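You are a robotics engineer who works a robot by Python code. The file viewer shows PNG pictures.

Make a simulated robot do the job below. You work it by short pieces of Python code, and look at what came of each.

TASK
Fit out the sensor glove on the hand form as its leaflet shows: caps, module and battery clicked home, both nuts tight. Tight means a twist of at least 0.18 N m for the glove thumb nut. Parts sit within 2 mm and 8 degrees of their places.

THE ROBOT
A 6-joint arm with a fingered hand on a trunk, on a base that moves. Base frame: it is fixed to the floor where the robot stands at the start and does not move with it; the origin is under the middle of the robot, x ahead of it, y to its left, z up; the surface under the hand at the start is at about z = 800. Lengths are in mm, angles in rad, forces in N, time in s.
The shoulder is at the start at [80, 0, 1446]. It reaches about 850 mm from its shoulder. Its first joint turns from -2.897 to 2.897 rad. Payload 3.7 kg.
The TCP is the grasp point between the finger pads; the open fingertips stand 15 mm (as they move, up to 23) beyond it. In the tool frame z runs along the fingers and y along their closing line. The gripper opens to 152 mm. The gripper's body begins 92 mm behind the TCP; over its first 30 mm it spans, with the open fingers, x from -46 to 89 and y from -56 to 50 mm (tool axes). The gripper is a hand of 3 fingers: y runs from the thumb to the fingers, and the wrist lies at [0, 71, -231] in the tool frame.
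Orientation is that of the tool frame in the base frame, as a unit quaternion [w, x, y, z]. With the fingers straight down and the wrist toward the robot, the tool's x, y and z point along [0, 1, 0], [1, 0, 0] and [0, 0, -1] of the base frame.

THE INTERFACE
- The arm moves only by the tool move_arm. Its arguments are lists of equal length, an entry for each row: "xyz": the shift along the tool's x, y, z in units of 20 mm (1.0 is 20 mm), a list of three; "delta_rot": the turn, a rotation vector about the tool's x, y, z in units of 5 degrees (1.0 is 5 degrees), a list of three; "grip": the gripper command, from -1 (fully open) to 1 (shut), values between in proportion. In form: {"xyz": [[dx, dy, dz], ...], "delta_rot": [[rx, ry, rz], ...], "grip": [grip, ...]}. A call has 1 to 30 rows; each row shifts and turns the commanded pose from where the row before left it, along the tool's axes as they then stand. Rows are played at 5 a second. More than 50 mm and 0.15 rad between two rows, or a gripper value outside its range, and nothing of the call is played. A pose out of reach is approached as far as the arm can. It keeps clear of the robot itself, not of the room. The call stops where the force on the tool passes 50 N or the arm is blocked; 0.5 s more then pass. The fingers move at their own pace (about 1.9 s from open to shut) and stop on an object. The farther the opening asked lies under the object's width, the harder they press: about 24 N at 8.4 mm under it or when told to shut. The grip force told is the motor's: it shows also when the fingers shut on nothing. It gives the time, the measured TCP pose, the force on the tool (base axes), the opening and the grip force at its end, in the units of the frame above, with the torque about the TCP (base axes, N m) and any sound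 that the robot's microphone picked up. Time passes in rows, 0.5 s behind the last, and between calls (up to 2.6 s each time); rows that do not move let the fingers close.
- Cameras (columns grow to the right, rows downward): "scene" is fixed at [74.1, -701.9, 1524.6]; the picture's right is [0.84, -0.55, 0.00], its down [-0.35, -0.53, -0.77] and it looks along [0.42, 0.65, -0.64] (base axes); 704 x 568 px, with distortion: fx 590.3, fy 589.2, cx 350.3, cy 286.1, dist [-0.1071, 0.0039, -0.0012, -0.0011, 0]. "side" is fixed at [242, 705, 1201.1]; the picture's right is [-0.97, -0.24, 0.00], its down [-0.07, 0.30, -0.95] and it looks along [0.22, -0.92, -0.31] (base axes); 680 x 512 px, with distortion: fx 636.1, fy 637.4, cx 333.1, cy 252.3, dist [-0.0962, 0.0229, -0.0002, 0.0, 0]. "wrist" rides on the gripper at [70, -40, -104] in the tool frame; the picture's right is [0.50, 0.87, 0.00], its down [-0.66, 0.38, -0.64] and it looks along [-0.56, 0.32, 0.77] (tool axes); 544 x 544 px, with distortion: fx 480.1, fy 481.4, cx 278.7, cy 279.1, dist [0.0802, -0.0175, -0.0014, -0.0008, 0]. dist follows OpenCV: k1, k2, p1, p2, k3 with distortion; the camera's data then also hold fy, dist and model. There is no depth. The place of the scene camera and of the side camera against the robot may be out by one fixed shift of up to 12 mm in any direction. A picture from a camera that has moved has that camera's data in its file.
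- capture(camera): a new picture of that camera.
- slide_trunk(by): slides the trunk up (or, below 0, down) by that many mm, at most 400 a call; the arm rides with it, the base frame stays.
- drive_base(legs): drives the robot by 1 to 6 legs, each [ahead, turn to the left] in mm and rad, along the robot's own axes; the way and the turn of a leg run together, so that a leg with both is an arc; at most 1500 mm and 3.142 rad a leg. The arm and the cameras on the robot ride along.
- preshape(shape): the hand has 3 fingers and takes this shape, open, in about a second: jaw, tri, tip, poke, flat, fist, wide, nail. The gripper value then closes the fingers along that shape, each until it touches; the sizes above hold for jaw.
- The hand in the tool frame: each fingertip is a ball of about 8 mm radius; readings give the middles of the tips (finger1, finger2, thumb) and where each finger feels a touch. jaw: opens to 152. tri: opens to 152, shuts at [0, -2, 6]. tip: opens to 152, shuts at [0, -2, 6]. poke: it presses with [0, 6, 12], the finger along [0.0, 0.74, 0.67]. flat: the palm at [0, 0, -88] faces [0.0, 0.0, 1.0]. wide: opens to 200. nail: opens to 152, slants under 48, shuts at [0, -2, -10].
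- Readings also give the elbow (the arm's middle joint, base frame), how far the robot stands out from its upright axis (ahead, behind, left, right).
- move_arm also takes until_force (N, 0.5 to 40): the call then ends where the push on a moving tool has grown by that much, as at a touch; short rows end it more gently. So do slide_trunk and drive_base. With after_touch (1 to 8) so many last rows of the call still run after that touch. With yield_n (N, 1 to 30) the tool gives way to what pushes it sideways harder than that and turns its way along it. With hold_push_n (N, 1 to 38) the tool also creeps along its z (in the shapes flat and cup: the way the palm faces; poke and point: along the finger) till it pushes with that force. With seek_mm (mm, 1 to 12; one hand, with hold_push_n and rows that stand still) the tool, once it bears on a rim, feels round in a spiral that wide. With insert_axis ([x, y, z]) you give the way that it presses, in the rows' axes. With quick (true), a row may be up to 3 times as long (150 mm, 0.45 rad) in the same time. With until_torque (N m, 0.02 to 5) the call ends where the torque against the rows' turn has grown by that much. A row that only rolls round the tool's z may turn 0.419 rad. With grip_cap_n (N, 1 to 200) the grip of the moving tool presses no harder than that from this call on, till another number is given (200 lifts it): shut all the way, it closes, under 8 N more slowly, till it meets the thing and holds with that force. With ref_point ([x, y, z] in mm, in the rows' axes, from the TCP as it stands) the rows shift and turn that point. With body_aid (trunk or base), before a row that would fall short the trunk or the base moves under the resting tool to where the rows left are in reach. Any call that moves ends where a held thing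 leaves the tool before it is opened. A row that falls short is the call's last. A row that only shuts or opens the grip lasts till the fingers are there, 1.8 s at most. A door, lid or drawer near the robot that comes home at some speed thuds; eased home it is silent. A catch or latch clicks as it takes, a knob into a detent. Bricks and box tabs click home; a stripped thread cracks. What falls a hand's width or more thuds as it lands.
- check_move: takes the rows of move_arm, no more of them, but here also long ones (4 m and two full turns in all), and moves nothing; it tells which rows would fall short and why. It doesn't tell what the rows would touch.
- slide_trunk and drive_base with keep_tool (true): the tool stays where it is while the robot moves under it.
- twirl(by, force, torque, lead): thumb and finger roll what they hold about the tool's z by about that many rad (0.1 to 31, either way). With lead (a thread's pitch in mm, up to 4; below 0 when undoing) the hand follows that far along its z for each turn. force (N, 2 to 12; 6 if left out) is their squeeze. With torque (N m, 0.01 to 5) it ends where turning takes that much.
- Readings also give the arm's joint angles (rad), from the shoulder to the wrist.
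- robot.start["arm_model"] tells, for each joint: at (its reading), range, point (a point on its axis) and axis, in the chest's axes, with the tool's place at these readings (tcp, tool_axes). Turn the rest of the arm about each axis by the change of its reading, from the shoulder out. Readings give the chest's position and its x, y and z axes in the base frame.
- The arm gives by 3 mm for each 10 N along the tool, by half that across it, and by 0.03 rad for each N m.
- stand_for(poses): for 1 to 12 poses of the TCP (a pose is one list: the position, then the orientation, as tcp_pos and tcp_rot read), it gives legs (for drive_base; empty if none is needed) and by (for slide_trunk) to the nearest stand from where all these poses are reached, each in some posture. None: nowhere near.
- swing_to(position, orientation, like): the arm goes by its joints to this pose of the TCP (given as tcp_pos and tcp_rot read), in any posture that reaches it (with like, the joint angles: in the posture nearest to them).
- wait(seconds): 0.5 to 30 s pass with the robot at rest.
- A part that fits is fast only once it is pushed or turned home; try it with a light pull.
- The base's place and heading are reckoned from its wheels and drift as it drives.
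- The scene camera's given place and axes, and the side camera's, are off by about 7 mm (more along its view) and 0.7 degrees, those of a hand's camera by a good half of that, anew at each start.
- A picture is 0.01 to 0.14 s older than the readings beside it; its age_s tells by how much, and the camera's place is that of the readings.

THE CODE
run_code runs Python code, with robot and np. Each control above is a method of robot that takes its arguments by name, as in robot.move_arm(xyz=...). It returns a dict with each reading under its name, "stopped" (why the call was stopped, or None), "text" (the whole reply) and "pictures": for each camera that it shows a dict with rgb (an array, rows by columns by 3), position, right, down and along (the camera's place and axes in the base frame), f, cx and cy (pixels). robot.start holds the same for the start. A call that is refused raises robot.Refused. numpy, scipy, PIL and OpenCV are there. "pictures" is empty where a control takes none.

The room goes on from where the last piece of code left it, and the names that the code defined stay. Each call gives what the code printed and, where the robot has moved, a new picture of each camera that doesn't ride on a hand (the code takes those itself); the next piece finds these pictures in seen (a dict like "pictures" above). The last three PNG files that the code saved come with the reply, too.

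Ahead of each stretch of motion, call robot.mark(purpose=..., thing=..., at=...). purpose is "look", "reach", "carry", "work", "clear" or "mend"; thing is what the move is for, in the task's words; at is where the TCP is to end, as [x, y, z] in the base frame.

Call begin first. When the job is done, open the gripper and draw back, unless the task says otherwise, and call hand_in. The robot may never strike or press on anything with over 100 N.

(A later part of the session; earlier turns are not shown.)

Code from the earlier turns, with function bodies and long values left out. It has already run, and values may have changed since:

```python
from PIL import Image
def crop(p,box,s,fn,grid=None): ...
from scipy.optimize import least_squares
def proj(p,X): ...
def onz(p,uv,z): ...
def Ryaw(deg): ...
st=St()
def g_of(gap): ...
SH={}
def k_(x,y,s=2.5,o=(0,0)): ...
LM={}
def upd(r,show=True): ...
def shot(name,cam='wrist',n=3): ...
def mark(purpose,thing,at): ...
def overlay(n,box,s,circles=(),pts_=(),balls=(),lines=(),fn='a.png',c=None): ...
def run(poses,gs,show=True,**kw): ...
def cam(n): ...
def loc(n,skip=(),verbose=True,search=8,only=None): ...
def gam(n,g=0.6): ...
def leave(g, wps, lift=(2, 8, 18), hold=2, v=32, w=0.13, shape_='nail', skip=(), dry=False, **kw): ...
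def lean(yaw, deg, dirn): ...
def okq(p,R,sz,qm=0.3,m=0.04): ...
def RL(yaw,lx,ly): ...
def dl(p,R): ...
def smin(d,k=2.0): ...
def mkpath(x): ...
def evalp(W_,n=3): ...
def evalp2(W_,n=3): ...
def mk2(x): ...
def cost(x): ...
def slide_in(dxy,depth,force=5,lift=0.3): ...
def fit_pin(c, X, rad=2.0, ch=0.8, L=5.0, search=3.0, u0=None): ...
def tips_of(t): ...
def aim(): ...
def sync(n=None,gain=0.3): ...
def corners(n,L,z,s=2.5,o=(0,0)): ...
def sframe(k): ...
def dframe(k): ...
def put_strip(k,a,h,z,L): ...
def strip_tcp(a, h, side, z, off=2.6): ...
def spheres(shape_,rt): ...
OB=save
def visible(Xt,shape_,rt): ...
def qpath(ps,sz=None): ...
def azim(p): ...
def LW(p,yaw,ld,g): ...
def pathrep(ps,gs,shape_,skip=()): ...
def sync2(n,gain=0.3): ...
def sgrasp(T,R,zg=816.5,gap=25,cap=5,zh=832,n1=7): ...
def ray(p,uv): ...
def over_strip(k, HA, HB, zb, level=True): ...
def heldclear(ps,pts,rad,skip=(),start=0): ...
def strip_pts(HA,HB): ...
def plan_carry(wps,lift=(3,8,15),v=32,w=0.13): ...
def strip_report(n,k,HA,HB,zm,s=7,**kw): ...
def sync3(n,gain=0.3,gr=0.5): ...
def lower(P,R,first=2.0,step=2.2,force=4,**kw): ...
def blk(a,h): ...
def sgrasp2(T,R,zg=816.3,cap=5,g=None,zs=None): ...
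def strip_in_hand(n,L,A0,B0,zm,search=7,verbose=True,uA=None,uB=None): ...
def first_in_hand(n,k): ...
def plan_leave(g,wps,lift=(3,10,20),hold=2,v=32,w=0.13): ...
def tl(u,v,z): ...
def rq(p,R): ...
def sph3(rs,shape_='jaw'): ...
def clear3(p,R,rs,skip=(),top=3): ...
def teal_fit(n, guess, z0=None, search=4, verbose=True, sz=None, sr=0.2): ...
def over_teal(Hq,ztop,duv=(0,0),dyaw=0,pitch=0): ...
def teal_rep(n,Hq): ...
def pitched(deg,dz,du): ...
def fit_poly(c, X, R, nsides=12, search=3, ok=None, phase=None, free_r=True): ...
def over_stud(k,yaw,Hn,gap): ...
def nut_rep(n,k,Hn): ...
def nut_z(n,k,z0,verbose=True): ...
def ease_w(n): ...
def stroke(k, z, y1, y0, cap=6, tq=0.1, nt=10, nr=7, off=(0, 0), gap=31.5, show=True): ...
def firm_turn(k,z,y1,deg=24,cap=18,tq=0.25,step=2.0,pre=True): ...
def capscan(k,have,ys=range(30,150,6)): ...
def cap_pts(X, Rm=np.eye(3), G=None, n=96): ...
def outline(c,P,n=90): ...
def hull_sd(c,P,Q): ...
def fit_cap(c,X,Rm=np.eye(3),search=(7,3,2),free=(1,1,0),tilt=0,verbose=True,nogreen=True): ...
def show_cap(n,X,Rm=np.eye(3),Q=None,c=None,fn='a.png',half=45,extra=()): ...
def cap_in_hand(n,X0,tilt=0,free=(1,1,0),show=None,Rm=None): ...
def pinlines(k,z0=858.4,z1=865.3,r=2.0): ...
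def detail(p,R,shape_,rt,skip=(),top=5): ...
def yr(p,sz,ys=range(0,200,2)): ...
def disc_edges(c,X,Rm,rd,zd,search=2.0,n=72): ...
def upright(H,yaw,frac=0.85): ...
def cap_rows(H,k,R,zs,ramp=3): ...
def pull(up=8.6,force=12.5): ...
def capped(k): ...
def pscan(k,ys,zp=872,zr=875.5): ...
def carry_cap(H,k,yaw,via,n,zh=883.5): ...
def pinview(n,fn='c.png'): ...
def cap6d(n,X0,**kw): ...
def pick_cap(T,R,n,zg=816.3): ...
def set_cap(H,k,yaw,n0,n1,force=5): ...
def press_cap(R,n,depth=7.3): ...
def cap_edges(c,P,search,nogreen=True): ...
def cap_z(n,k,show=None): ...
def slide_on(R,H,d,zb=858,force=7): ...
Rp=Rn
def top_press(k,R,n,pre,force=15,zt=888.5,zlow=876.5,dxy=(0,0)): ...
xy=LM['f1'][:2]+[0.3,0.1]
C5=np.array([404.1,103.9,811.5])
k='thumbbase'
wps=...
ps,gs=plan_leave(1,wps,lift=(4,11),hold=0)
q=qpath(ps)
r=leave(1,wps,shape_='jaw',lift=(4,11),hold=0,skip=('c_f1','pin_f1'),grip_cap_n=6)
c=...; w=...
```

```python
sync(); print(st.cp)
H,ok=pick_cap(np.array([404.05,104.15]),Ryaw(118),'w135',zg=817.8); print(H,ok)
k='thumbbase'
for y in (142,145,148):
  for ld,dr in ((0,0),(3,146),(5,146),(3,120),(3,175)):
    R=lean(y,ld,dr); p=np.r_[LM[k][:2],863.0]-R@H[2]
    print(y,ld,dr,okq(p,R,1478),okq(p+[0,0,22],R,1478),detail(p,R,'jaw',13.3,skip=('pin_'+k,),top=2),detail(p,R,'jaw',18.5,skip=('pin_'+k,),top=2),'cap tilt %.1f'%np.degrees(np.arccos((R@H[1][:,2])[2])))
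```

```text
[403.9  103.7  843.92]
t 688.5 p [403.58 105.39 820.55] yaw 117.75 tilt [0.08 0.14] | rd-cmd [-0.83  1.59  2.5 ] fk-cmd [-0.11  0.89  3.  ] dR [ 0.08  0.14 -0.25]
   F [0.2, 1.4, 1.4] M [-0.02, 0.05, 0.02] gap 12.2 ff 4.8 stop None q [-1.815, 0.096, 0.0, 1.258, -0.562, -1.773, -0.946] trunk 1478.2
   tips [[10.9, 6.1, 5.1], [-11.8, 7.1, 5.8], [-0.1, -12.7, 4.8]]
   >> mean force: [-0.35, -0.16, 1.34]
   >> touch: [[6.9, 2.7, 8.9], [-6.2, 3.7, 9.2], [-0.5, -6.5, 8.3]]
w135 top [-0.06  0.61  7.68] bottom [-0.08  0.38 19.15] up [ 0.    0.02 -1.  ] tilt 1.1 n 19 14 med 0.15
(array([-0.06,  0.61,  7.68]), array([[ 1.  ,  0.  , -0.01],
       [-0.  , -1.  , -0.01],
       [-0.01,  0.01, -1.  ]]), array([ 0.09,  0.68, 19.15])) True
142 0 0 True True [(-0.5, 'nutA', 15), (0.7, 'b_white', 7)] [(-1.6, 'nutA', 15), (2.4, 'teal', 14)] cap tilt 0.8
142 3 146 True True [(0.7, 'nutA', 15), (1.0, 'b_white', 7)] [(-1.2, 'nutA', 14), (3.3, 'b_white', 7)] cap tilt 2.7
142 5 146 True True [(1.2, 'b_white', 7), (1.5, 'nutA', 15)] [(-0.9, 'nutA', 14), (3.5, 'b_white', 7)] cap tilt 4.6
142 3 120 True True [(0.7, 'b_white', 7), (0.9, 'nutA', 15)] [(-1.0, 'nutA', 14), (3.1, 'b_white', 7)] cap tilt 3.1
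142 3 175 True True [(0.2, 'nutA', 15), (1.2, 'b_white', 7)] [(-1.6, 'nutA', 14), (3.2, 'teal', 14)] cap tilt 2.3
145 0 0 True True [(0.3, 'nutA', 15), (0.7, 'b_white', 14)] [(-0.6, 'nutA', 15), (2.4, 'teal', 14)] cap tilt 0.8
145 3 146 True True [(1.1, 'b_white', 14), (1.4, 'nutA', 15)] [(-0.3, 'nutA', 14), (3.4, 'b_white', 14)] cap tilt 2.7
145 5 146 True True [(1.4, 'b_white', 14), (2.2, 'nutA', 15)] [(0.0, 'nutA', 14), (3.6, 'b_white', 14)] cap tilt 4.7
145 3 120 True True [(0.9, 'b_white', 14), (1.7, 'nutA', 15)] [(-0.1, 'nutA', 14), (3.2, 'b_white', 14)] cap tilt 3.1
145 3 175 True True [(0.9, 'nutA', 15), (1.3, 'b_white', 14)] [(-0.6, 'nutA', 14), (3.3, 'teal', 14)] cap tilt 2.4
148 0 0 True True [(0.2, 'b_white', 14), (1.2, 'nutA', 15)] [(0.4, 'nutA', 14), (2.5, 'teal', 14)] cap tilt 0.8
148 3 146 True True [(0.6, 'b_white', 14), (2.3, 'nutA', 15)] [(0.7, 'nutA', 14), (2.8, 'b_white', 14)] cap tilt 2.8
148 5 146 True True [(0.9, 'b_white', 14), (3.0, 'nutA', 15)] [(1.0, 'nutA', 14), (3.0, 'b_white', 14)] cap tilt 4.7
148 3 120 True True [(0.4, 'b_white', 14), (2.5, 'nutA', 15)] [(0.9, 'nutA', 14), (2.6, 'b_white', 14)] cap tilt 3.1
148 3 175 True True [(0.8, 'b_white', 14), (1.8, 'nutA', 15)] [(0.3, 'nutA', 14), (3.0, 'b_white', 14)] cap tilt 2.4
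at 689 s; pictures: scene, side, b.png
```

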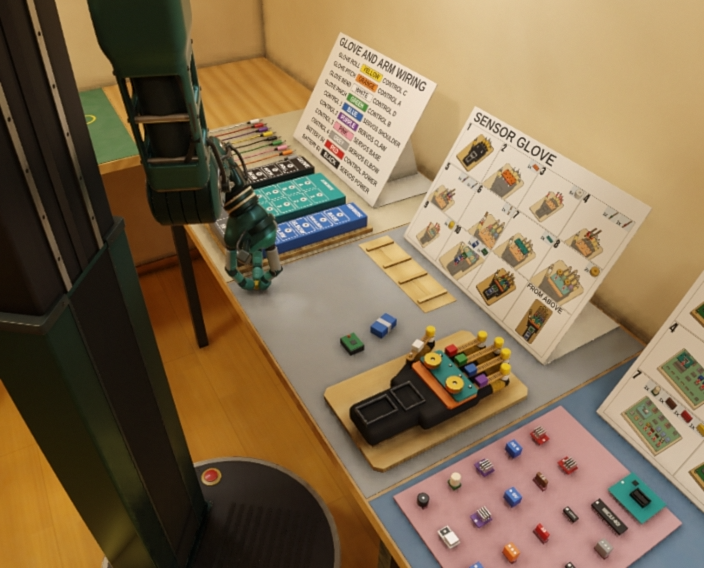

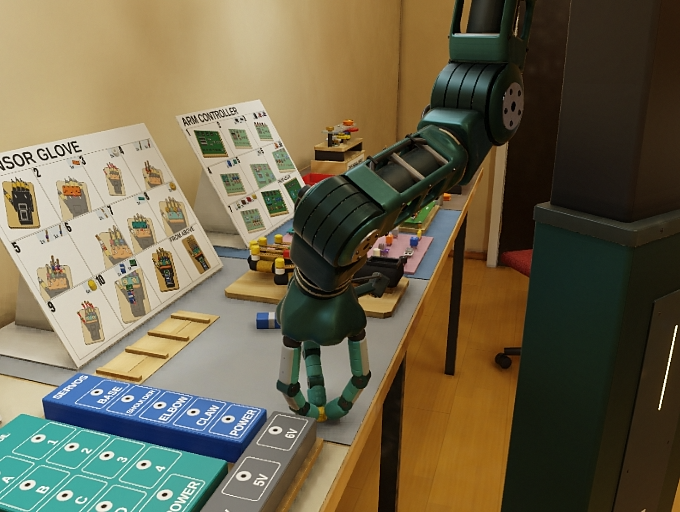

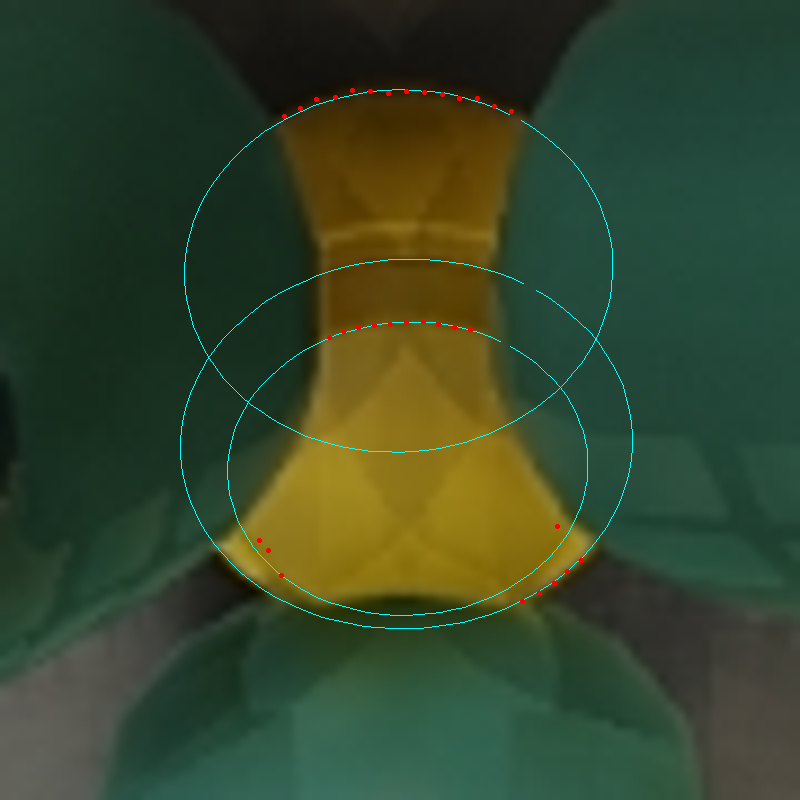

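```python
mark('carry','cap',np.r_[LM['thumbbase'][:2],882])
p0=st.cp.copy(); R=st.cR.copy(); r=run([(p0+[0,0,h],R) for h in (2,4.5,6.5)],[1]*3)
for n in ('w136','w137'):
    w=shot(n); print(w.get('age_s')); H2=cap6d(n,H[0],show='b.png')
    if n=='w136': upd(robot.wait(seconds=1.0))
ims=[Image.fromarray(gam(n,0.6)['rgb']).crop((245,180,320,285)).resize((450,630),Image.BICUBIC) for n in ('w135','w136','w137')]
W=Image.new('RGB',(1350,630)); [W.paste(im,(450*i,0)) for i,im in enumerate(ims)]; W.save('a.png')
```

```text
t 689.9 p [404.08 104.34 826.62] yaw 117.75 tilt [0. 0.] | rd-cmd [-0.04  0.08  1.2 ] fk-cmd [0.1  0.3  3.44] dR [ 0.    0.   -0.25]
   F [-0.1, -0.1, 1.3] M [-0.01, 0.01, 0.01] gap 0.0 ff 2.0 stop stopped in row 3: the held thing left the tool; the commanded pose is now the measured one q [-1.813, 0.087, 0.0, 1.297, -0.565, -1.798, -0.962] trunk 1478.3
   tips [[8.0, 4.6, 6.1], [-8.5, 5.2, 6.8], [0.2, -9.4, 7.0]]
   >> touch: [-, [-4.2, 0.8, 8.7], [-0.2, -5.2, 11.1]]
   >> stopped in row 3: the held thing left the tool; the commanded pose is now the measured one
   (resync)
0.074
numpy/_core/fromnumeric.py:3860: RuntimeWarning: Mean of empty slice.
  return _methods._mean(a, axis=axis, dtype=dtype,
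numpy/_core/_methods.py:144: RuntimeWarning: invalid value encountered in scalar divide
  ret = ret.dtype.type(ret / rcount)
w136 top [-0.06  0.61  7.68] bottom [-0.06  0.61 19.16] up [ 0.  0. -1.] tilt 0.0 n 0 0 med nan
t 690.9 p [403.73 104.46 826.76] yaw 117.75 tilt [0.08 0.14] | rd-cmd [-0.57  0.4  -1.02] fk-cmd [-0.12 -0.16  1.31] dR [ 0.08  0.14 -0.25]
   F [0.5, -0.6, 3.3] M [0.0, -0.01, 0.01] gap 0.0 ff 6.2 stop None q [-1.813, 0.086, 0.0, 1.299, -0.565, -1.799, -0.963] trunk 1478.3
   tips [[6.5, 4.2, 6.8], [-7.3, 4.0, 6.6], [-0.1, -6.8, 5.8]]
   >> mean force: [0.43, -0.04, 2.77]
0.074
w137 top [-0.06  0.61  7.68] bottom [-0.06  0.61 19.16] up [ 0.  0. -1.] tilt 0.0 n 0 0 med nan
at 691 s; pictures: scene, side, b.png, a.png
```

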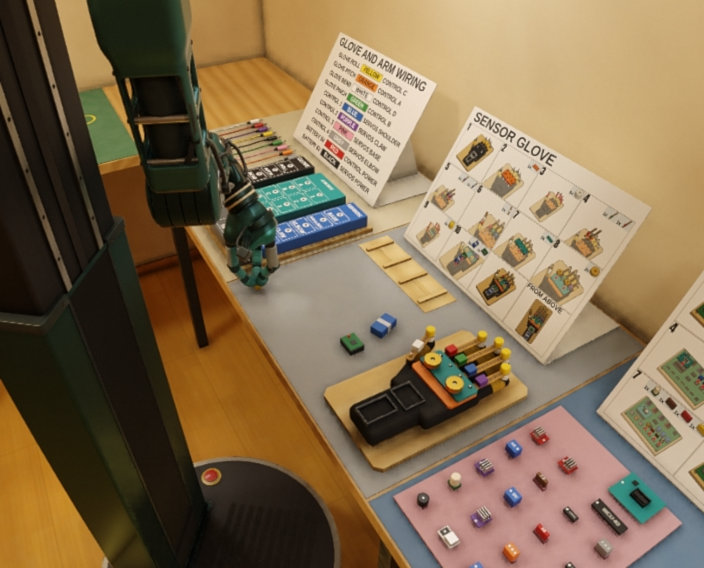

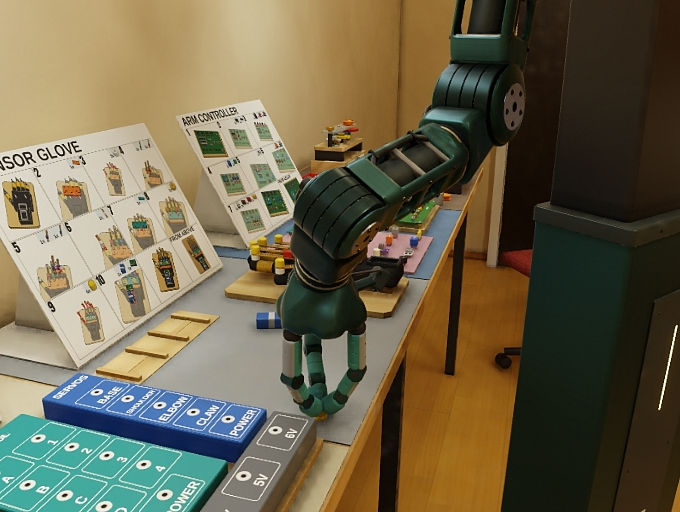

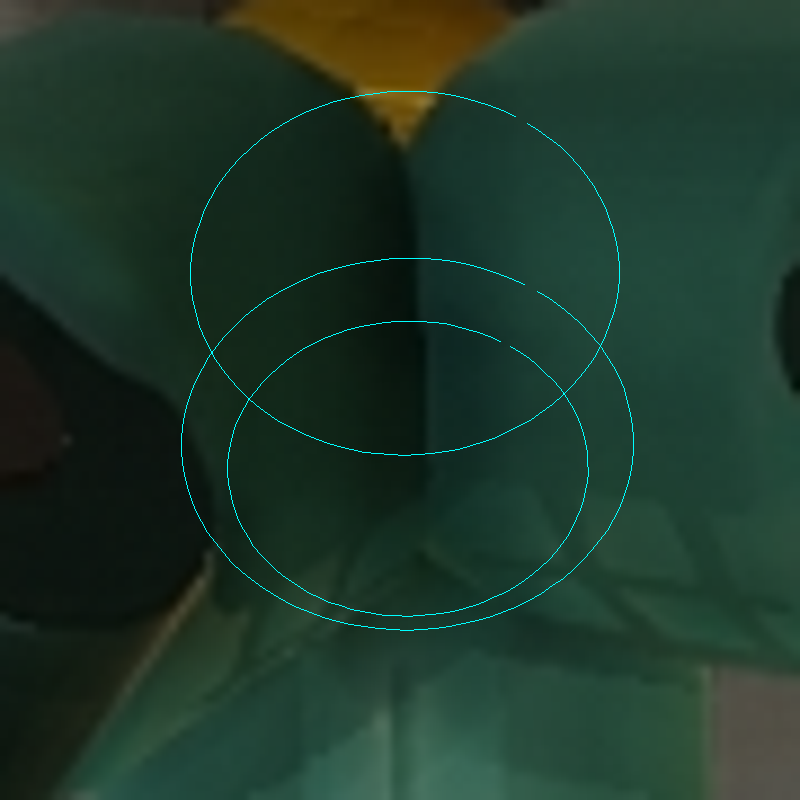

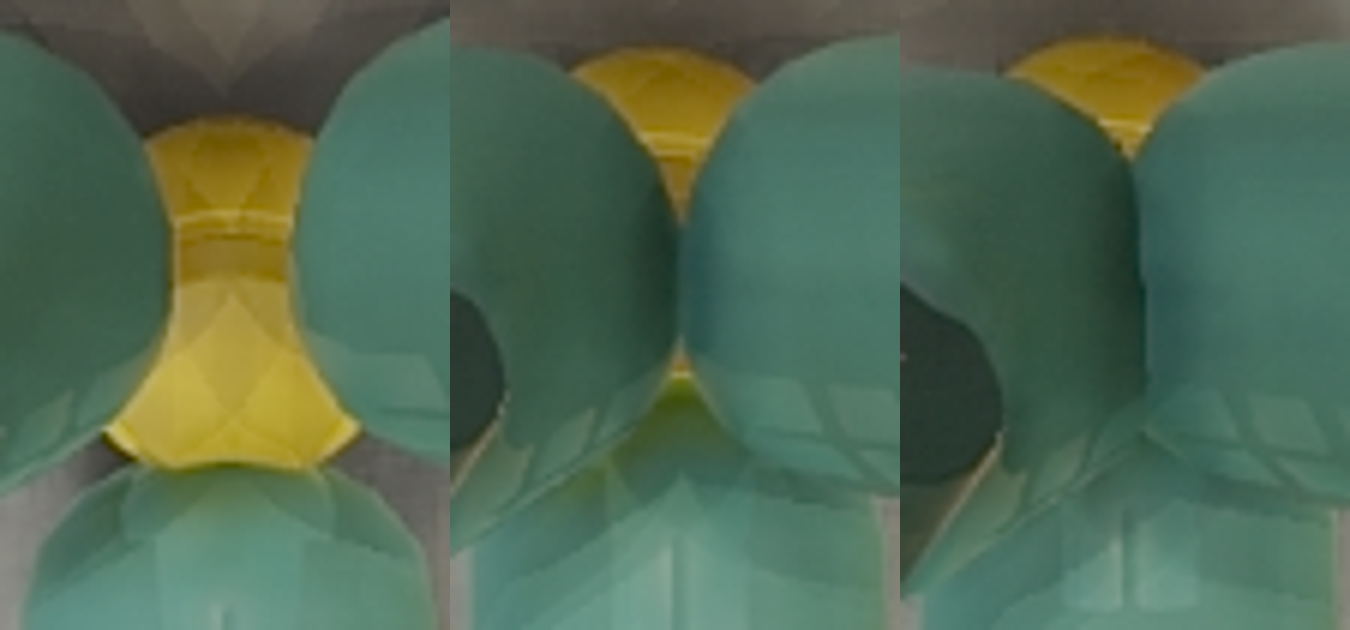

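```python
sync(); st.cR=Ryaw(118); p0=st.cp.copy(); R=st.cR.copy(); print(p0); g=g_of(21)
mark('mend','cap',np.r_[C5[:2],817])
r=run([(p0+[0,0,2.5],R),(p0+[0,0,3],R),(p0+[0,0,3],R),(p0+[0,0,3],R)],[1,g,g,g])
w=shot('w138'); c=cam('w138'); X,Rm,Q=fit_cap(c,C5,tilt=0); show_cap('w138',X,Rm,Q,fn='b.png')
```

```text
[403.4  103.79 824.98]
t 692.4 p [404.11 104.85 828.85] yaw 117.75 tilt [0. 0.] | rd-cmd [ 1.21  0.73 -0.08] fk-cmd [0.21 1.39 1.81] dR [ 0.    0.   -0.25]
   F [0.1, 0.1, 0.4] M [0.0, 0.0, 0.0] gap 21.5 ff 0.1 stop None q [-1.815, 0.086, 0.0, 1.307, -0.565, -1.806, -0.967] trunk 1478.2
   tips [[16.6, 9.6, 6.0], [-15.9, 9.4, 6.5], [0.5, -18.8, 5.9]]
   >> mean force: [-0.09, 0.38, -0.1]
cap top [405.05 104.12 811.5 ] up [-0.  0.  1.] n 70 good 69 rms 0.19 grow px 0.35
at 692 s; pictures: scene, side, b.png
```

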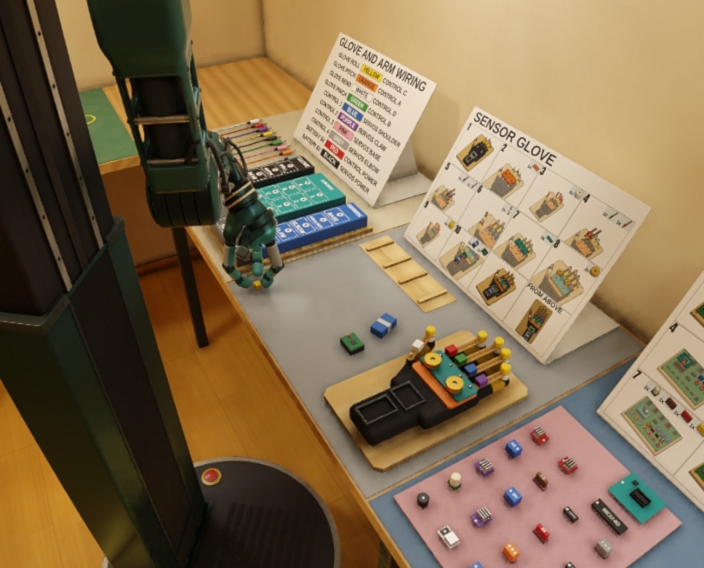

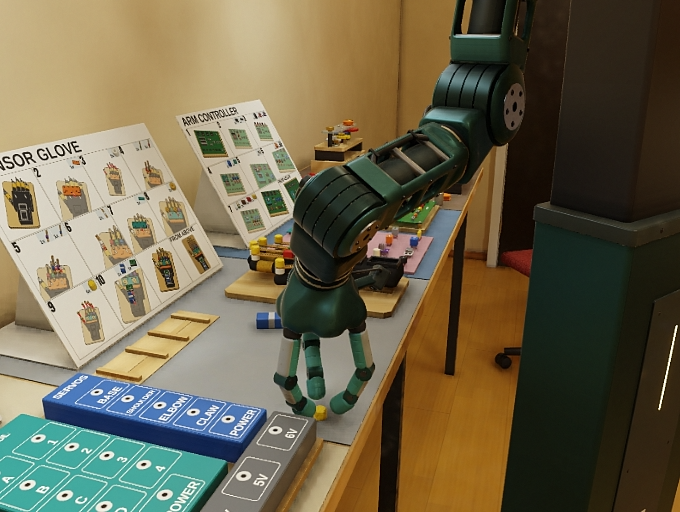

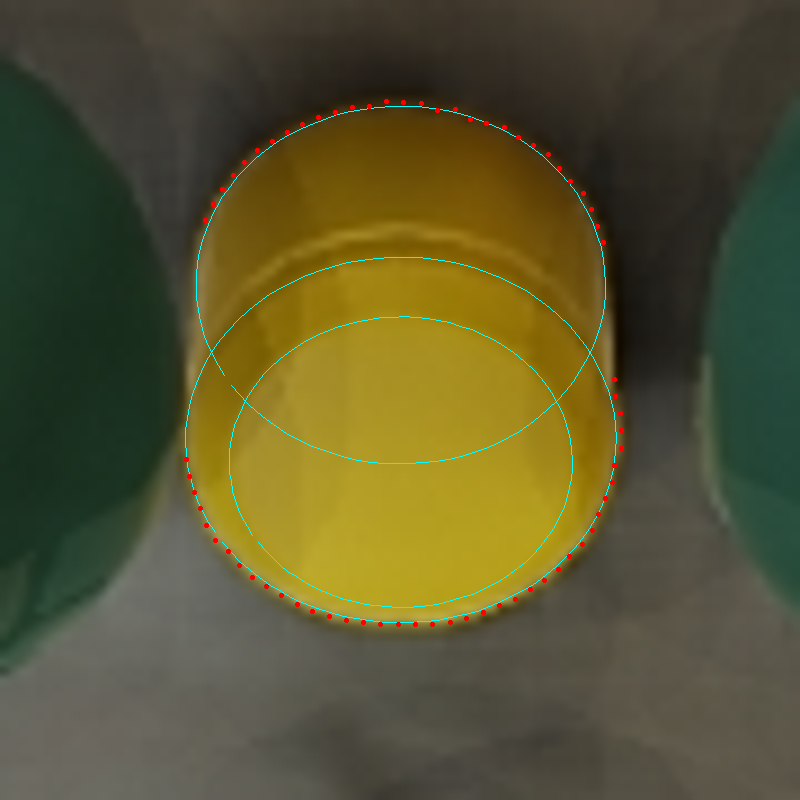

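```python
T=np.array([404.8,103.4]); ps=[(np.r_[T,z],R) for z in (824.5,820.5,817.7,816.2)]
r=run(ps,[st.g]*4,until_force=4)
w=shot('w139'); X,Rm,Q=fit_cap(cam('w139'),np.r_[405,104.1,811.5]); print(X-st.p)
if 815.6<st.p[2]<818.0 and np.linalg.norm((X-st.p)[:2])<1.5:
    z=st.p[2]; r=run([(st.cp.copy(),R)]*3,[1]*3,grip_cap_n=6)
    w=shot('w140'); H=cap6d('w140',[0,0,(z+st.p[2])/2-811.5],show='b.png'); print(H)
```

```text
t 693.7 p [404.45 103.33 816.77] yaw 117.75 tilt [0. 0.] | rd-cmd [-0.21 -0.28  0.  ] fk-cmd [-0.48  0.15  1.13] dR [ 0.    0.   -0.25]
   F [0.3, 0.0, 0.9] M [-0.02, -0.01, 0.02] gap 21.9 ff 0.0 stop None q [-1.812, 0.096, 0.0, 1.244, -0.562, -1.759, -0.941] trunk 1478.2
   tips [[16.6, 9.6, 6.0], [-15.9, 9.4, 6.5], [0.5, -18.8, 5.9]]
   >> touch: [-, -, [-1.3, -21.2, 16.1]]
cap top [404.73 103.92 811.5 ] up [0. 0. 1.] n 58 good 57 rms 0.21 grow px 0.44
[ 0.28  0.59 -5.27]
t 695.1 p [404.27 103.16 816.91] yaw 117.75 tilt [0. 0.] | rd-cmd [-0.31 -0.18  0.2 ] fk-cmd [-0.76 -0.3   1.21] dR [ 0.    0.   -0.25]
   F [0.0, 0.0, 0.2] M [-0.02, 0.01, -0.01] gap 12.6 ff 5.5 stop None q [-1.812, 0.096, 0.0, 1.244, -0.562, -1.761, -0.942] trunk 1478.2
   tips [[12.2, 7.4, 5.9], [-12.7, 6.9, 5.8], [0.2, -12.4, 6.1]]
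   >> mean force: [-0.25, 0.2, 0.28]
   >> touch: [[6.3, 3.8, 6.1], [-6.7, 3.4, 5.0], [0.6, -7.1, 6.4]]
w140 top [-0.81  0.96  5.34] bottom [-0.86  1.59 16.8 ] up [ 0.   -0.06 -1.  ] tilt 3.2 n 18 39 med 0.11
(array([-0.81,  0.96,  5.34]), array([[ 1.  ,  0.  , -0.01],
       [-0.  , -1.  , -0.08],
       [-0.01,  0.08, -1.  ]]), array([-0.69,  1.89, 16.78]))
at 695 s; pictures: scene, side, b.png
```

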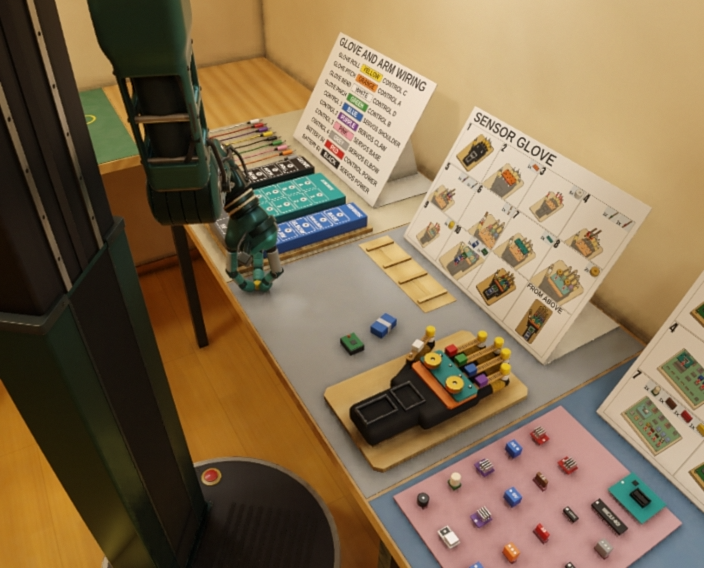

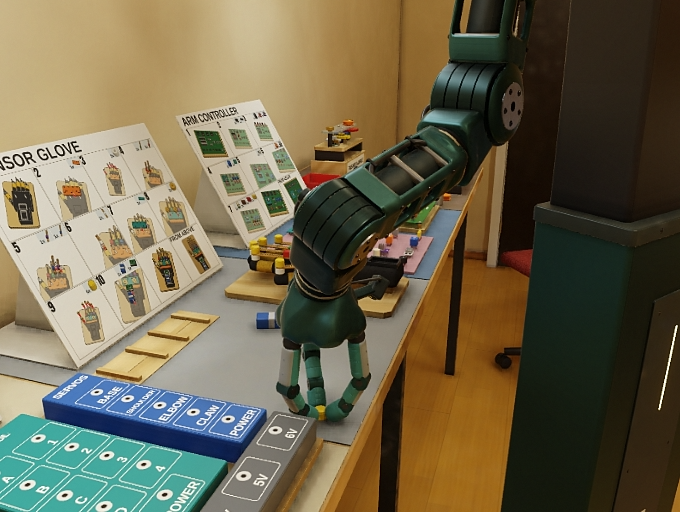

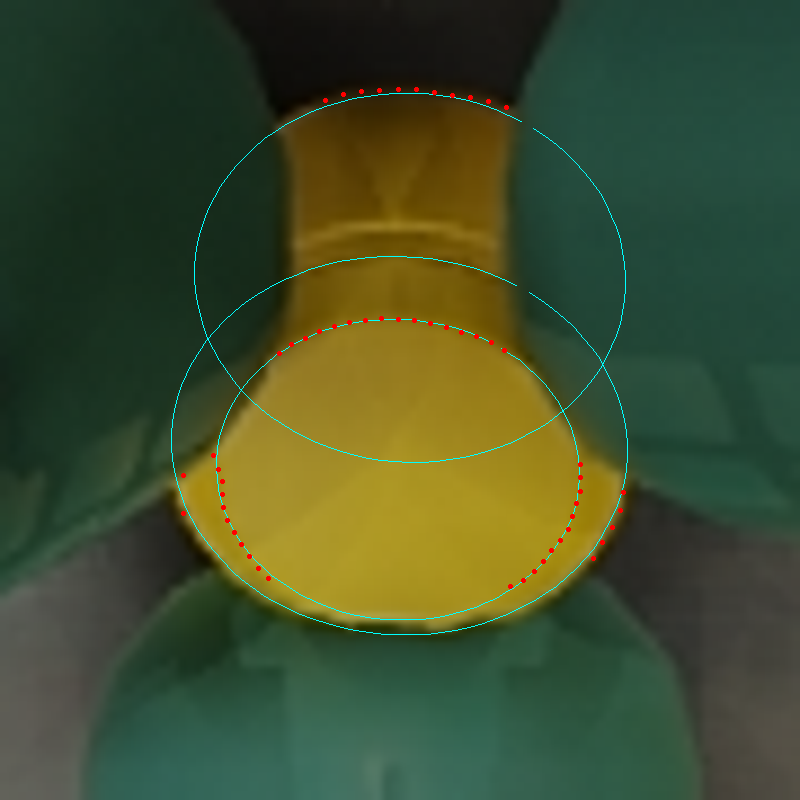

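```python
H=cap6d('w140',[-0.3,0.7,4.5]); OB.pop('cap5')
Rt=upright(H,146,0.8); print(okq(np.r_[LM['thumbbase'][:2],899],Rt,1478),okq(np.r_[LM['thumbbase'][:2],879],Rt,1478))
H,Rp=carry_cap(H,'thumbbase',146,[((412,75,862),121),((460,-90,895),134),((494,-220,905),144)],'w141')
print(H)
```

```text
w140 top [-0.3   0.65  4.5 ] bottom [-0.31  1.25 15.96] up [ 0.   -0.05 -1.  ] tilt 3.0 n 18 39 med 0.12
True True
every row is in reach ((11.4, 'nutA'), 14) 17 (9.8, 'pin_thumbbase')
t 698.7 p [ 486.94 -194.22  907.31] yaw 141.73 tilt [0.57 0.4 ] | rd-cmd [-13.27  44.92   8.09] fk-cmd [-12.52  44.61   7.51] dR [ 2.12  3.7  -4.26]
   F [-0.6, -0.4, -0.1] M [0.0, 0.0, -0.03] gap 2.4 ff 0.1 stop stopped in row 16: the held thing left the tool; the commanded pose is now the measured one q [-0.524, -0.267, 0.0, 1.972, -0.333, -1.1, -2.599] trunk 1476.5
   tips [[7.7, 4.9, 6.3], [-7.6, 4.7, 6.0], [-0.4, -9.1, 5.8]]
   >> heard: thud
   >> stopped in row 16: the held thing left the tool; the commanded pose is now the measured one
   (resync)
w141 pose [ 486.99 -194.37  907.28] yaw 141.73 d [ 0.05 -0.15 -0.03] [-0. -0.  0.] | ep-cmd [ 0.05 -0.15 -0.03] rms 0.01 []
   used ['thumbbase']
w141 top [-0.3   0.65  4.5 ] bottom [-0.3   0.65 15.98] up [ 0.  0. -1.] tilt 0.0 n 0 0 med nan
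(array([-0.3 ,  0.65,  4.5 ]), array([[ 1.  ,  0.  , -0.01],
       [-0.  , -1.  , -0.03],
       [-0.01,  0.03, -1.  ]]), array([-0.13,  0.95, 15.97]))
at 699 s; pictures: scene, side, a.png, b.png, c.png
```

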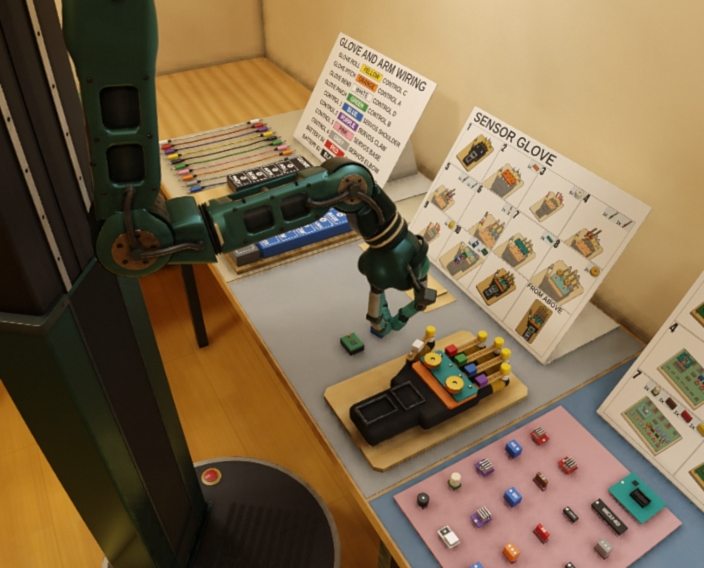

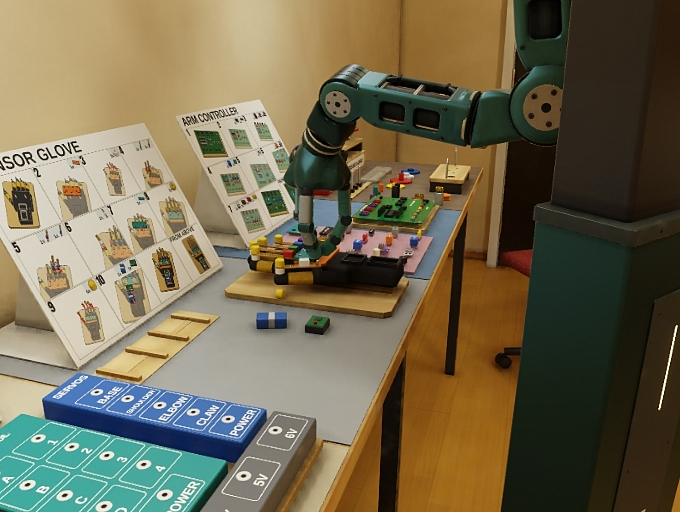

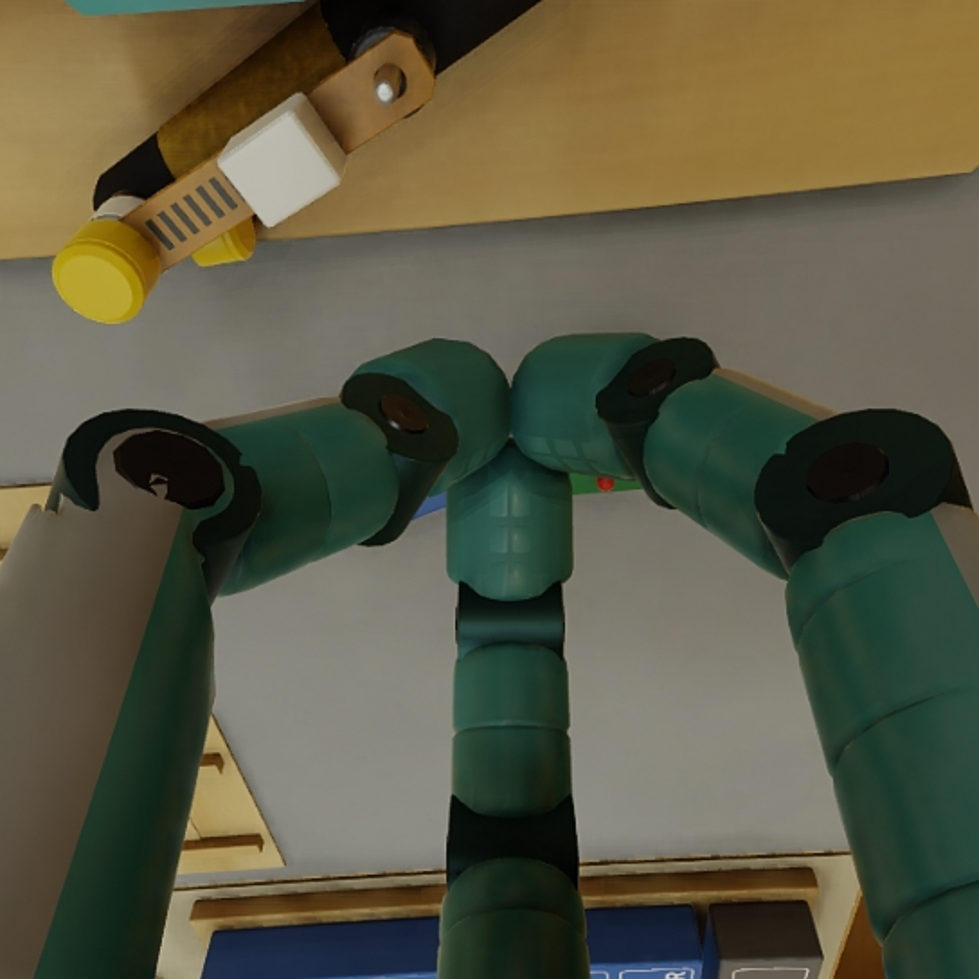

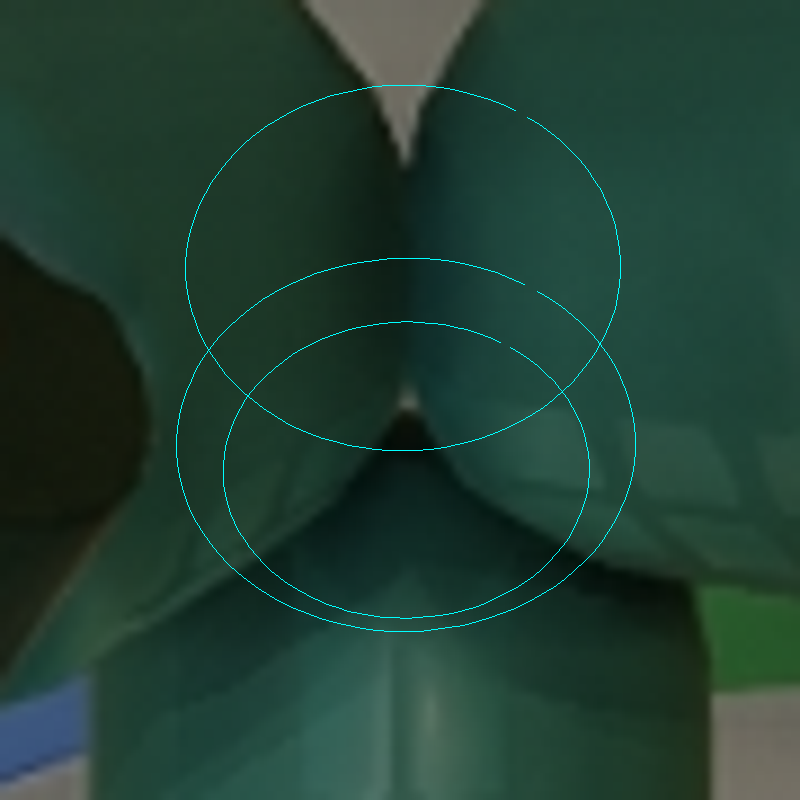

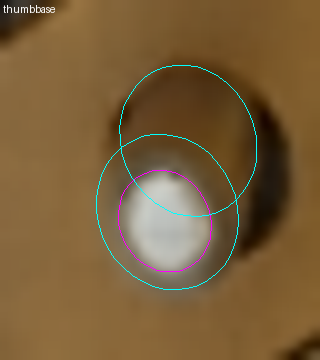

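```python
w=shot('w142'); s=shot('s16','scene'); d=shot('d16','side',n=6); loc('w142')
crop(w,(60,90,200,200),7,'a.png'); crop(d,(235,235,335,325),10,'b.png'); crop(s,(385,305,485,385),10,'c.png')
print(np.abs(SH['w142']['rgb'][100:170,90:160].astype(float)-SH['w141']['rgb'][100:170,90:160]).mean())
```

```text
w142 pose [ 486.99 -194.37  907.28] yaw 141.73 d [ 0.05 -0.15 -0.03] [-0. -0.  0.] | ep-cmd [ 0.05 -0.15 -0.03] rms 0.01 []
   used ['thumbbase']
4.444761904761905
at 699 s; pictures: a.png, b.png, c.png
```

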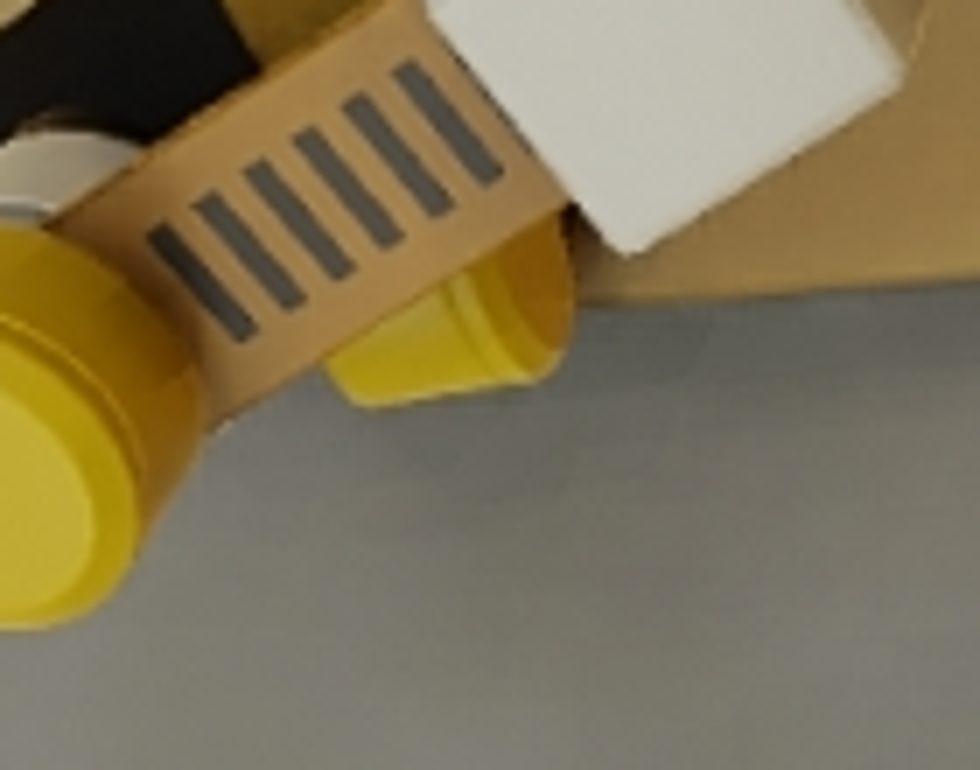

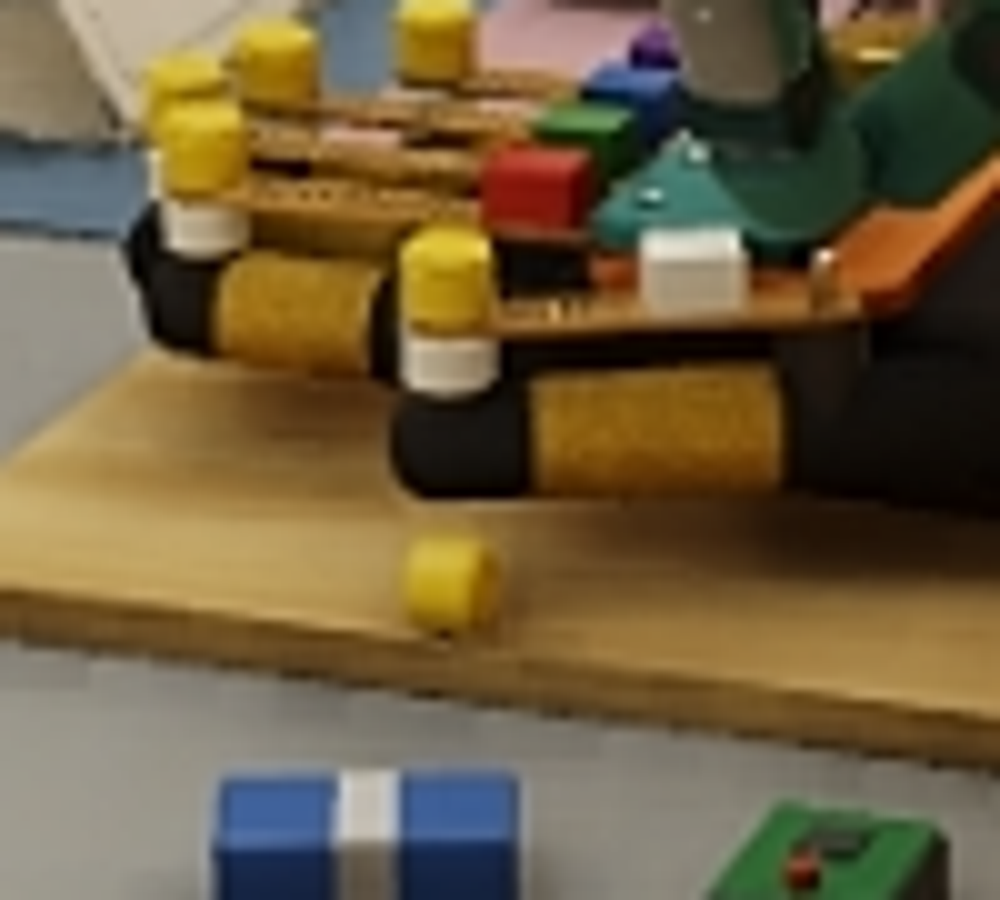

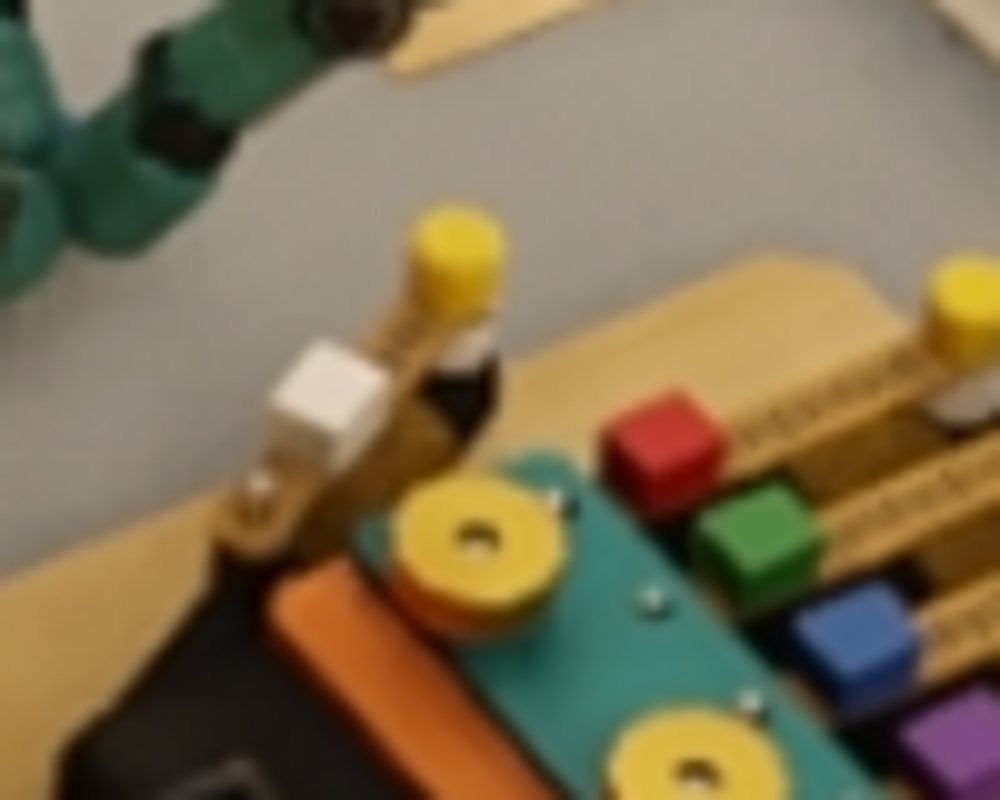

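```python
w=shot('w143'); d=shot('d17','side',n=8); loc('w143')
print(np.abs(SH['w143']['rgb'][100:170,90:160].astype(float)-SH['w142']['rgb'][100:170,90:160]).mean())
Xt,_,_=fit_cap(cam('w143'),np.r_[LM['thumbtip'][:2],870.5])
def lying(x,y,hd,zb=812):
    # centre (x,y); hd: heading of the closed top
    u=np.array([np.cos(np.radians(hd)),np.sin(np.radians(hd)),0]); Rm=np.c_[np.cross([0,0,1],u),[0,0,1],u]
    return np.array([x,y,zb+7.45])+u*5.74,Rm
cs=cam('d17'); cw=cam('w143')
# side camera offset from the thumb-tip cap
def yellow_c(n,u,h=9):
    im=SH[n]['rgb'].astype(float); y0,x0=int(u[1])-h,int(u[0])-h; B=im[y0:y0+2*h+1,x0:x0+2*h+1]; m=np.clip(((B[...,0]+B[...,1])/2-B[...,2])/(B[...,0]+10)-0.62,0,0.15)*(B[...,1]>0.68*B[...,0])
    yy,xx=np.mgrid[:2*h+1,:2*h+1]; return np.array([x0+(m*xx).sum()/m.sum(),y0+(m*yy).sum()/m.sum()])
ut=proj(cs,np.r_[LM['thumbtip'][:2],864.5])[0]; ot=yellow_c('d17',ut)-ut; print('side offset',ot)
uc=yellow_c('d17',(280,293))-ot; print(uc,onz(cs,uc,819.45))
print([np.ravel(onz(cw,k_(x,y,7,(60,90)),z)).round(1) for x,y,z in ((365,405,825),(535,380,825),(575,300,819.5),(900,285,812),(600,305,812))])
Q=np.array([k_(x,y,7,(60,90)) for x,y in ((327,362),(345,388),(368,405),(420,402),(480,390),(535,382),(558,360),(572,320),(571,270),(560,220))])
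def f(x):
    X,Rm=lying(*x); P=cap_pts(X,Rm); return np.r_[hull_sd(cw,P,Q),(proj(cs,X-5.74*Rm[:,2])[0]-uc)*2]
r_=least_squares(f,[550,-203,175]); print(r_.x,r_.fun.round(1)); LC=r_.x.copy()
X,Rm=lying(*LC); P=cap_pts(X,Rm)
overlay('w143',(60,90,200,200),7,lines=[P[:96],P[96:192],P[192:],np.linspace(np.r_[OB['board'][1][1],812],np.r_[OB['board'][1][2],812],40)],fn='a.png')
overlay('d17',(235,235,335,325),10,lines=[P[:96],P[96:192],P[192:]],circles=[(np.r_[LM['thumbtip'][:2],z],10) for z in (826,836,846)],fn='b.png')
```

```text
w143 pose [ 486.99 -194.37  907.28] yaw 141.73 d [ 0.05 -0.15 -0.03] [-0. -0.  0.] | ep-cmd [ 0.05 -0.15 -0.03] rms 0.01 []
   used ['thumbbase']
4.323333333333333
cap top [ 556.28 -215.5   870.5 ] up [ 0. -0.  1.] n 66 good 59 rms 0.31 grow px -0.17
side offset [-0.22  0.18]
[279.62 293.8 ] [ 549.04 -193.19  819.45]
[array([ 555.8, -198.1,  825. ]), array([ 545.5, -198.2,  825. ]), array([ 543.5, -200.4,  819.5]), array([ 526.2, -195.6,  812. ]), array([ 544.7, -196.9,  812. ])]
[ 550.71 -203.69  181.75] [-0.3 -0.2 -0.4 -0.  -0.3 -0.1 -0.5 -0.1  0.2  0.5  2.1 -4.9]
at 699 s; pictures: a.png, b.png
```

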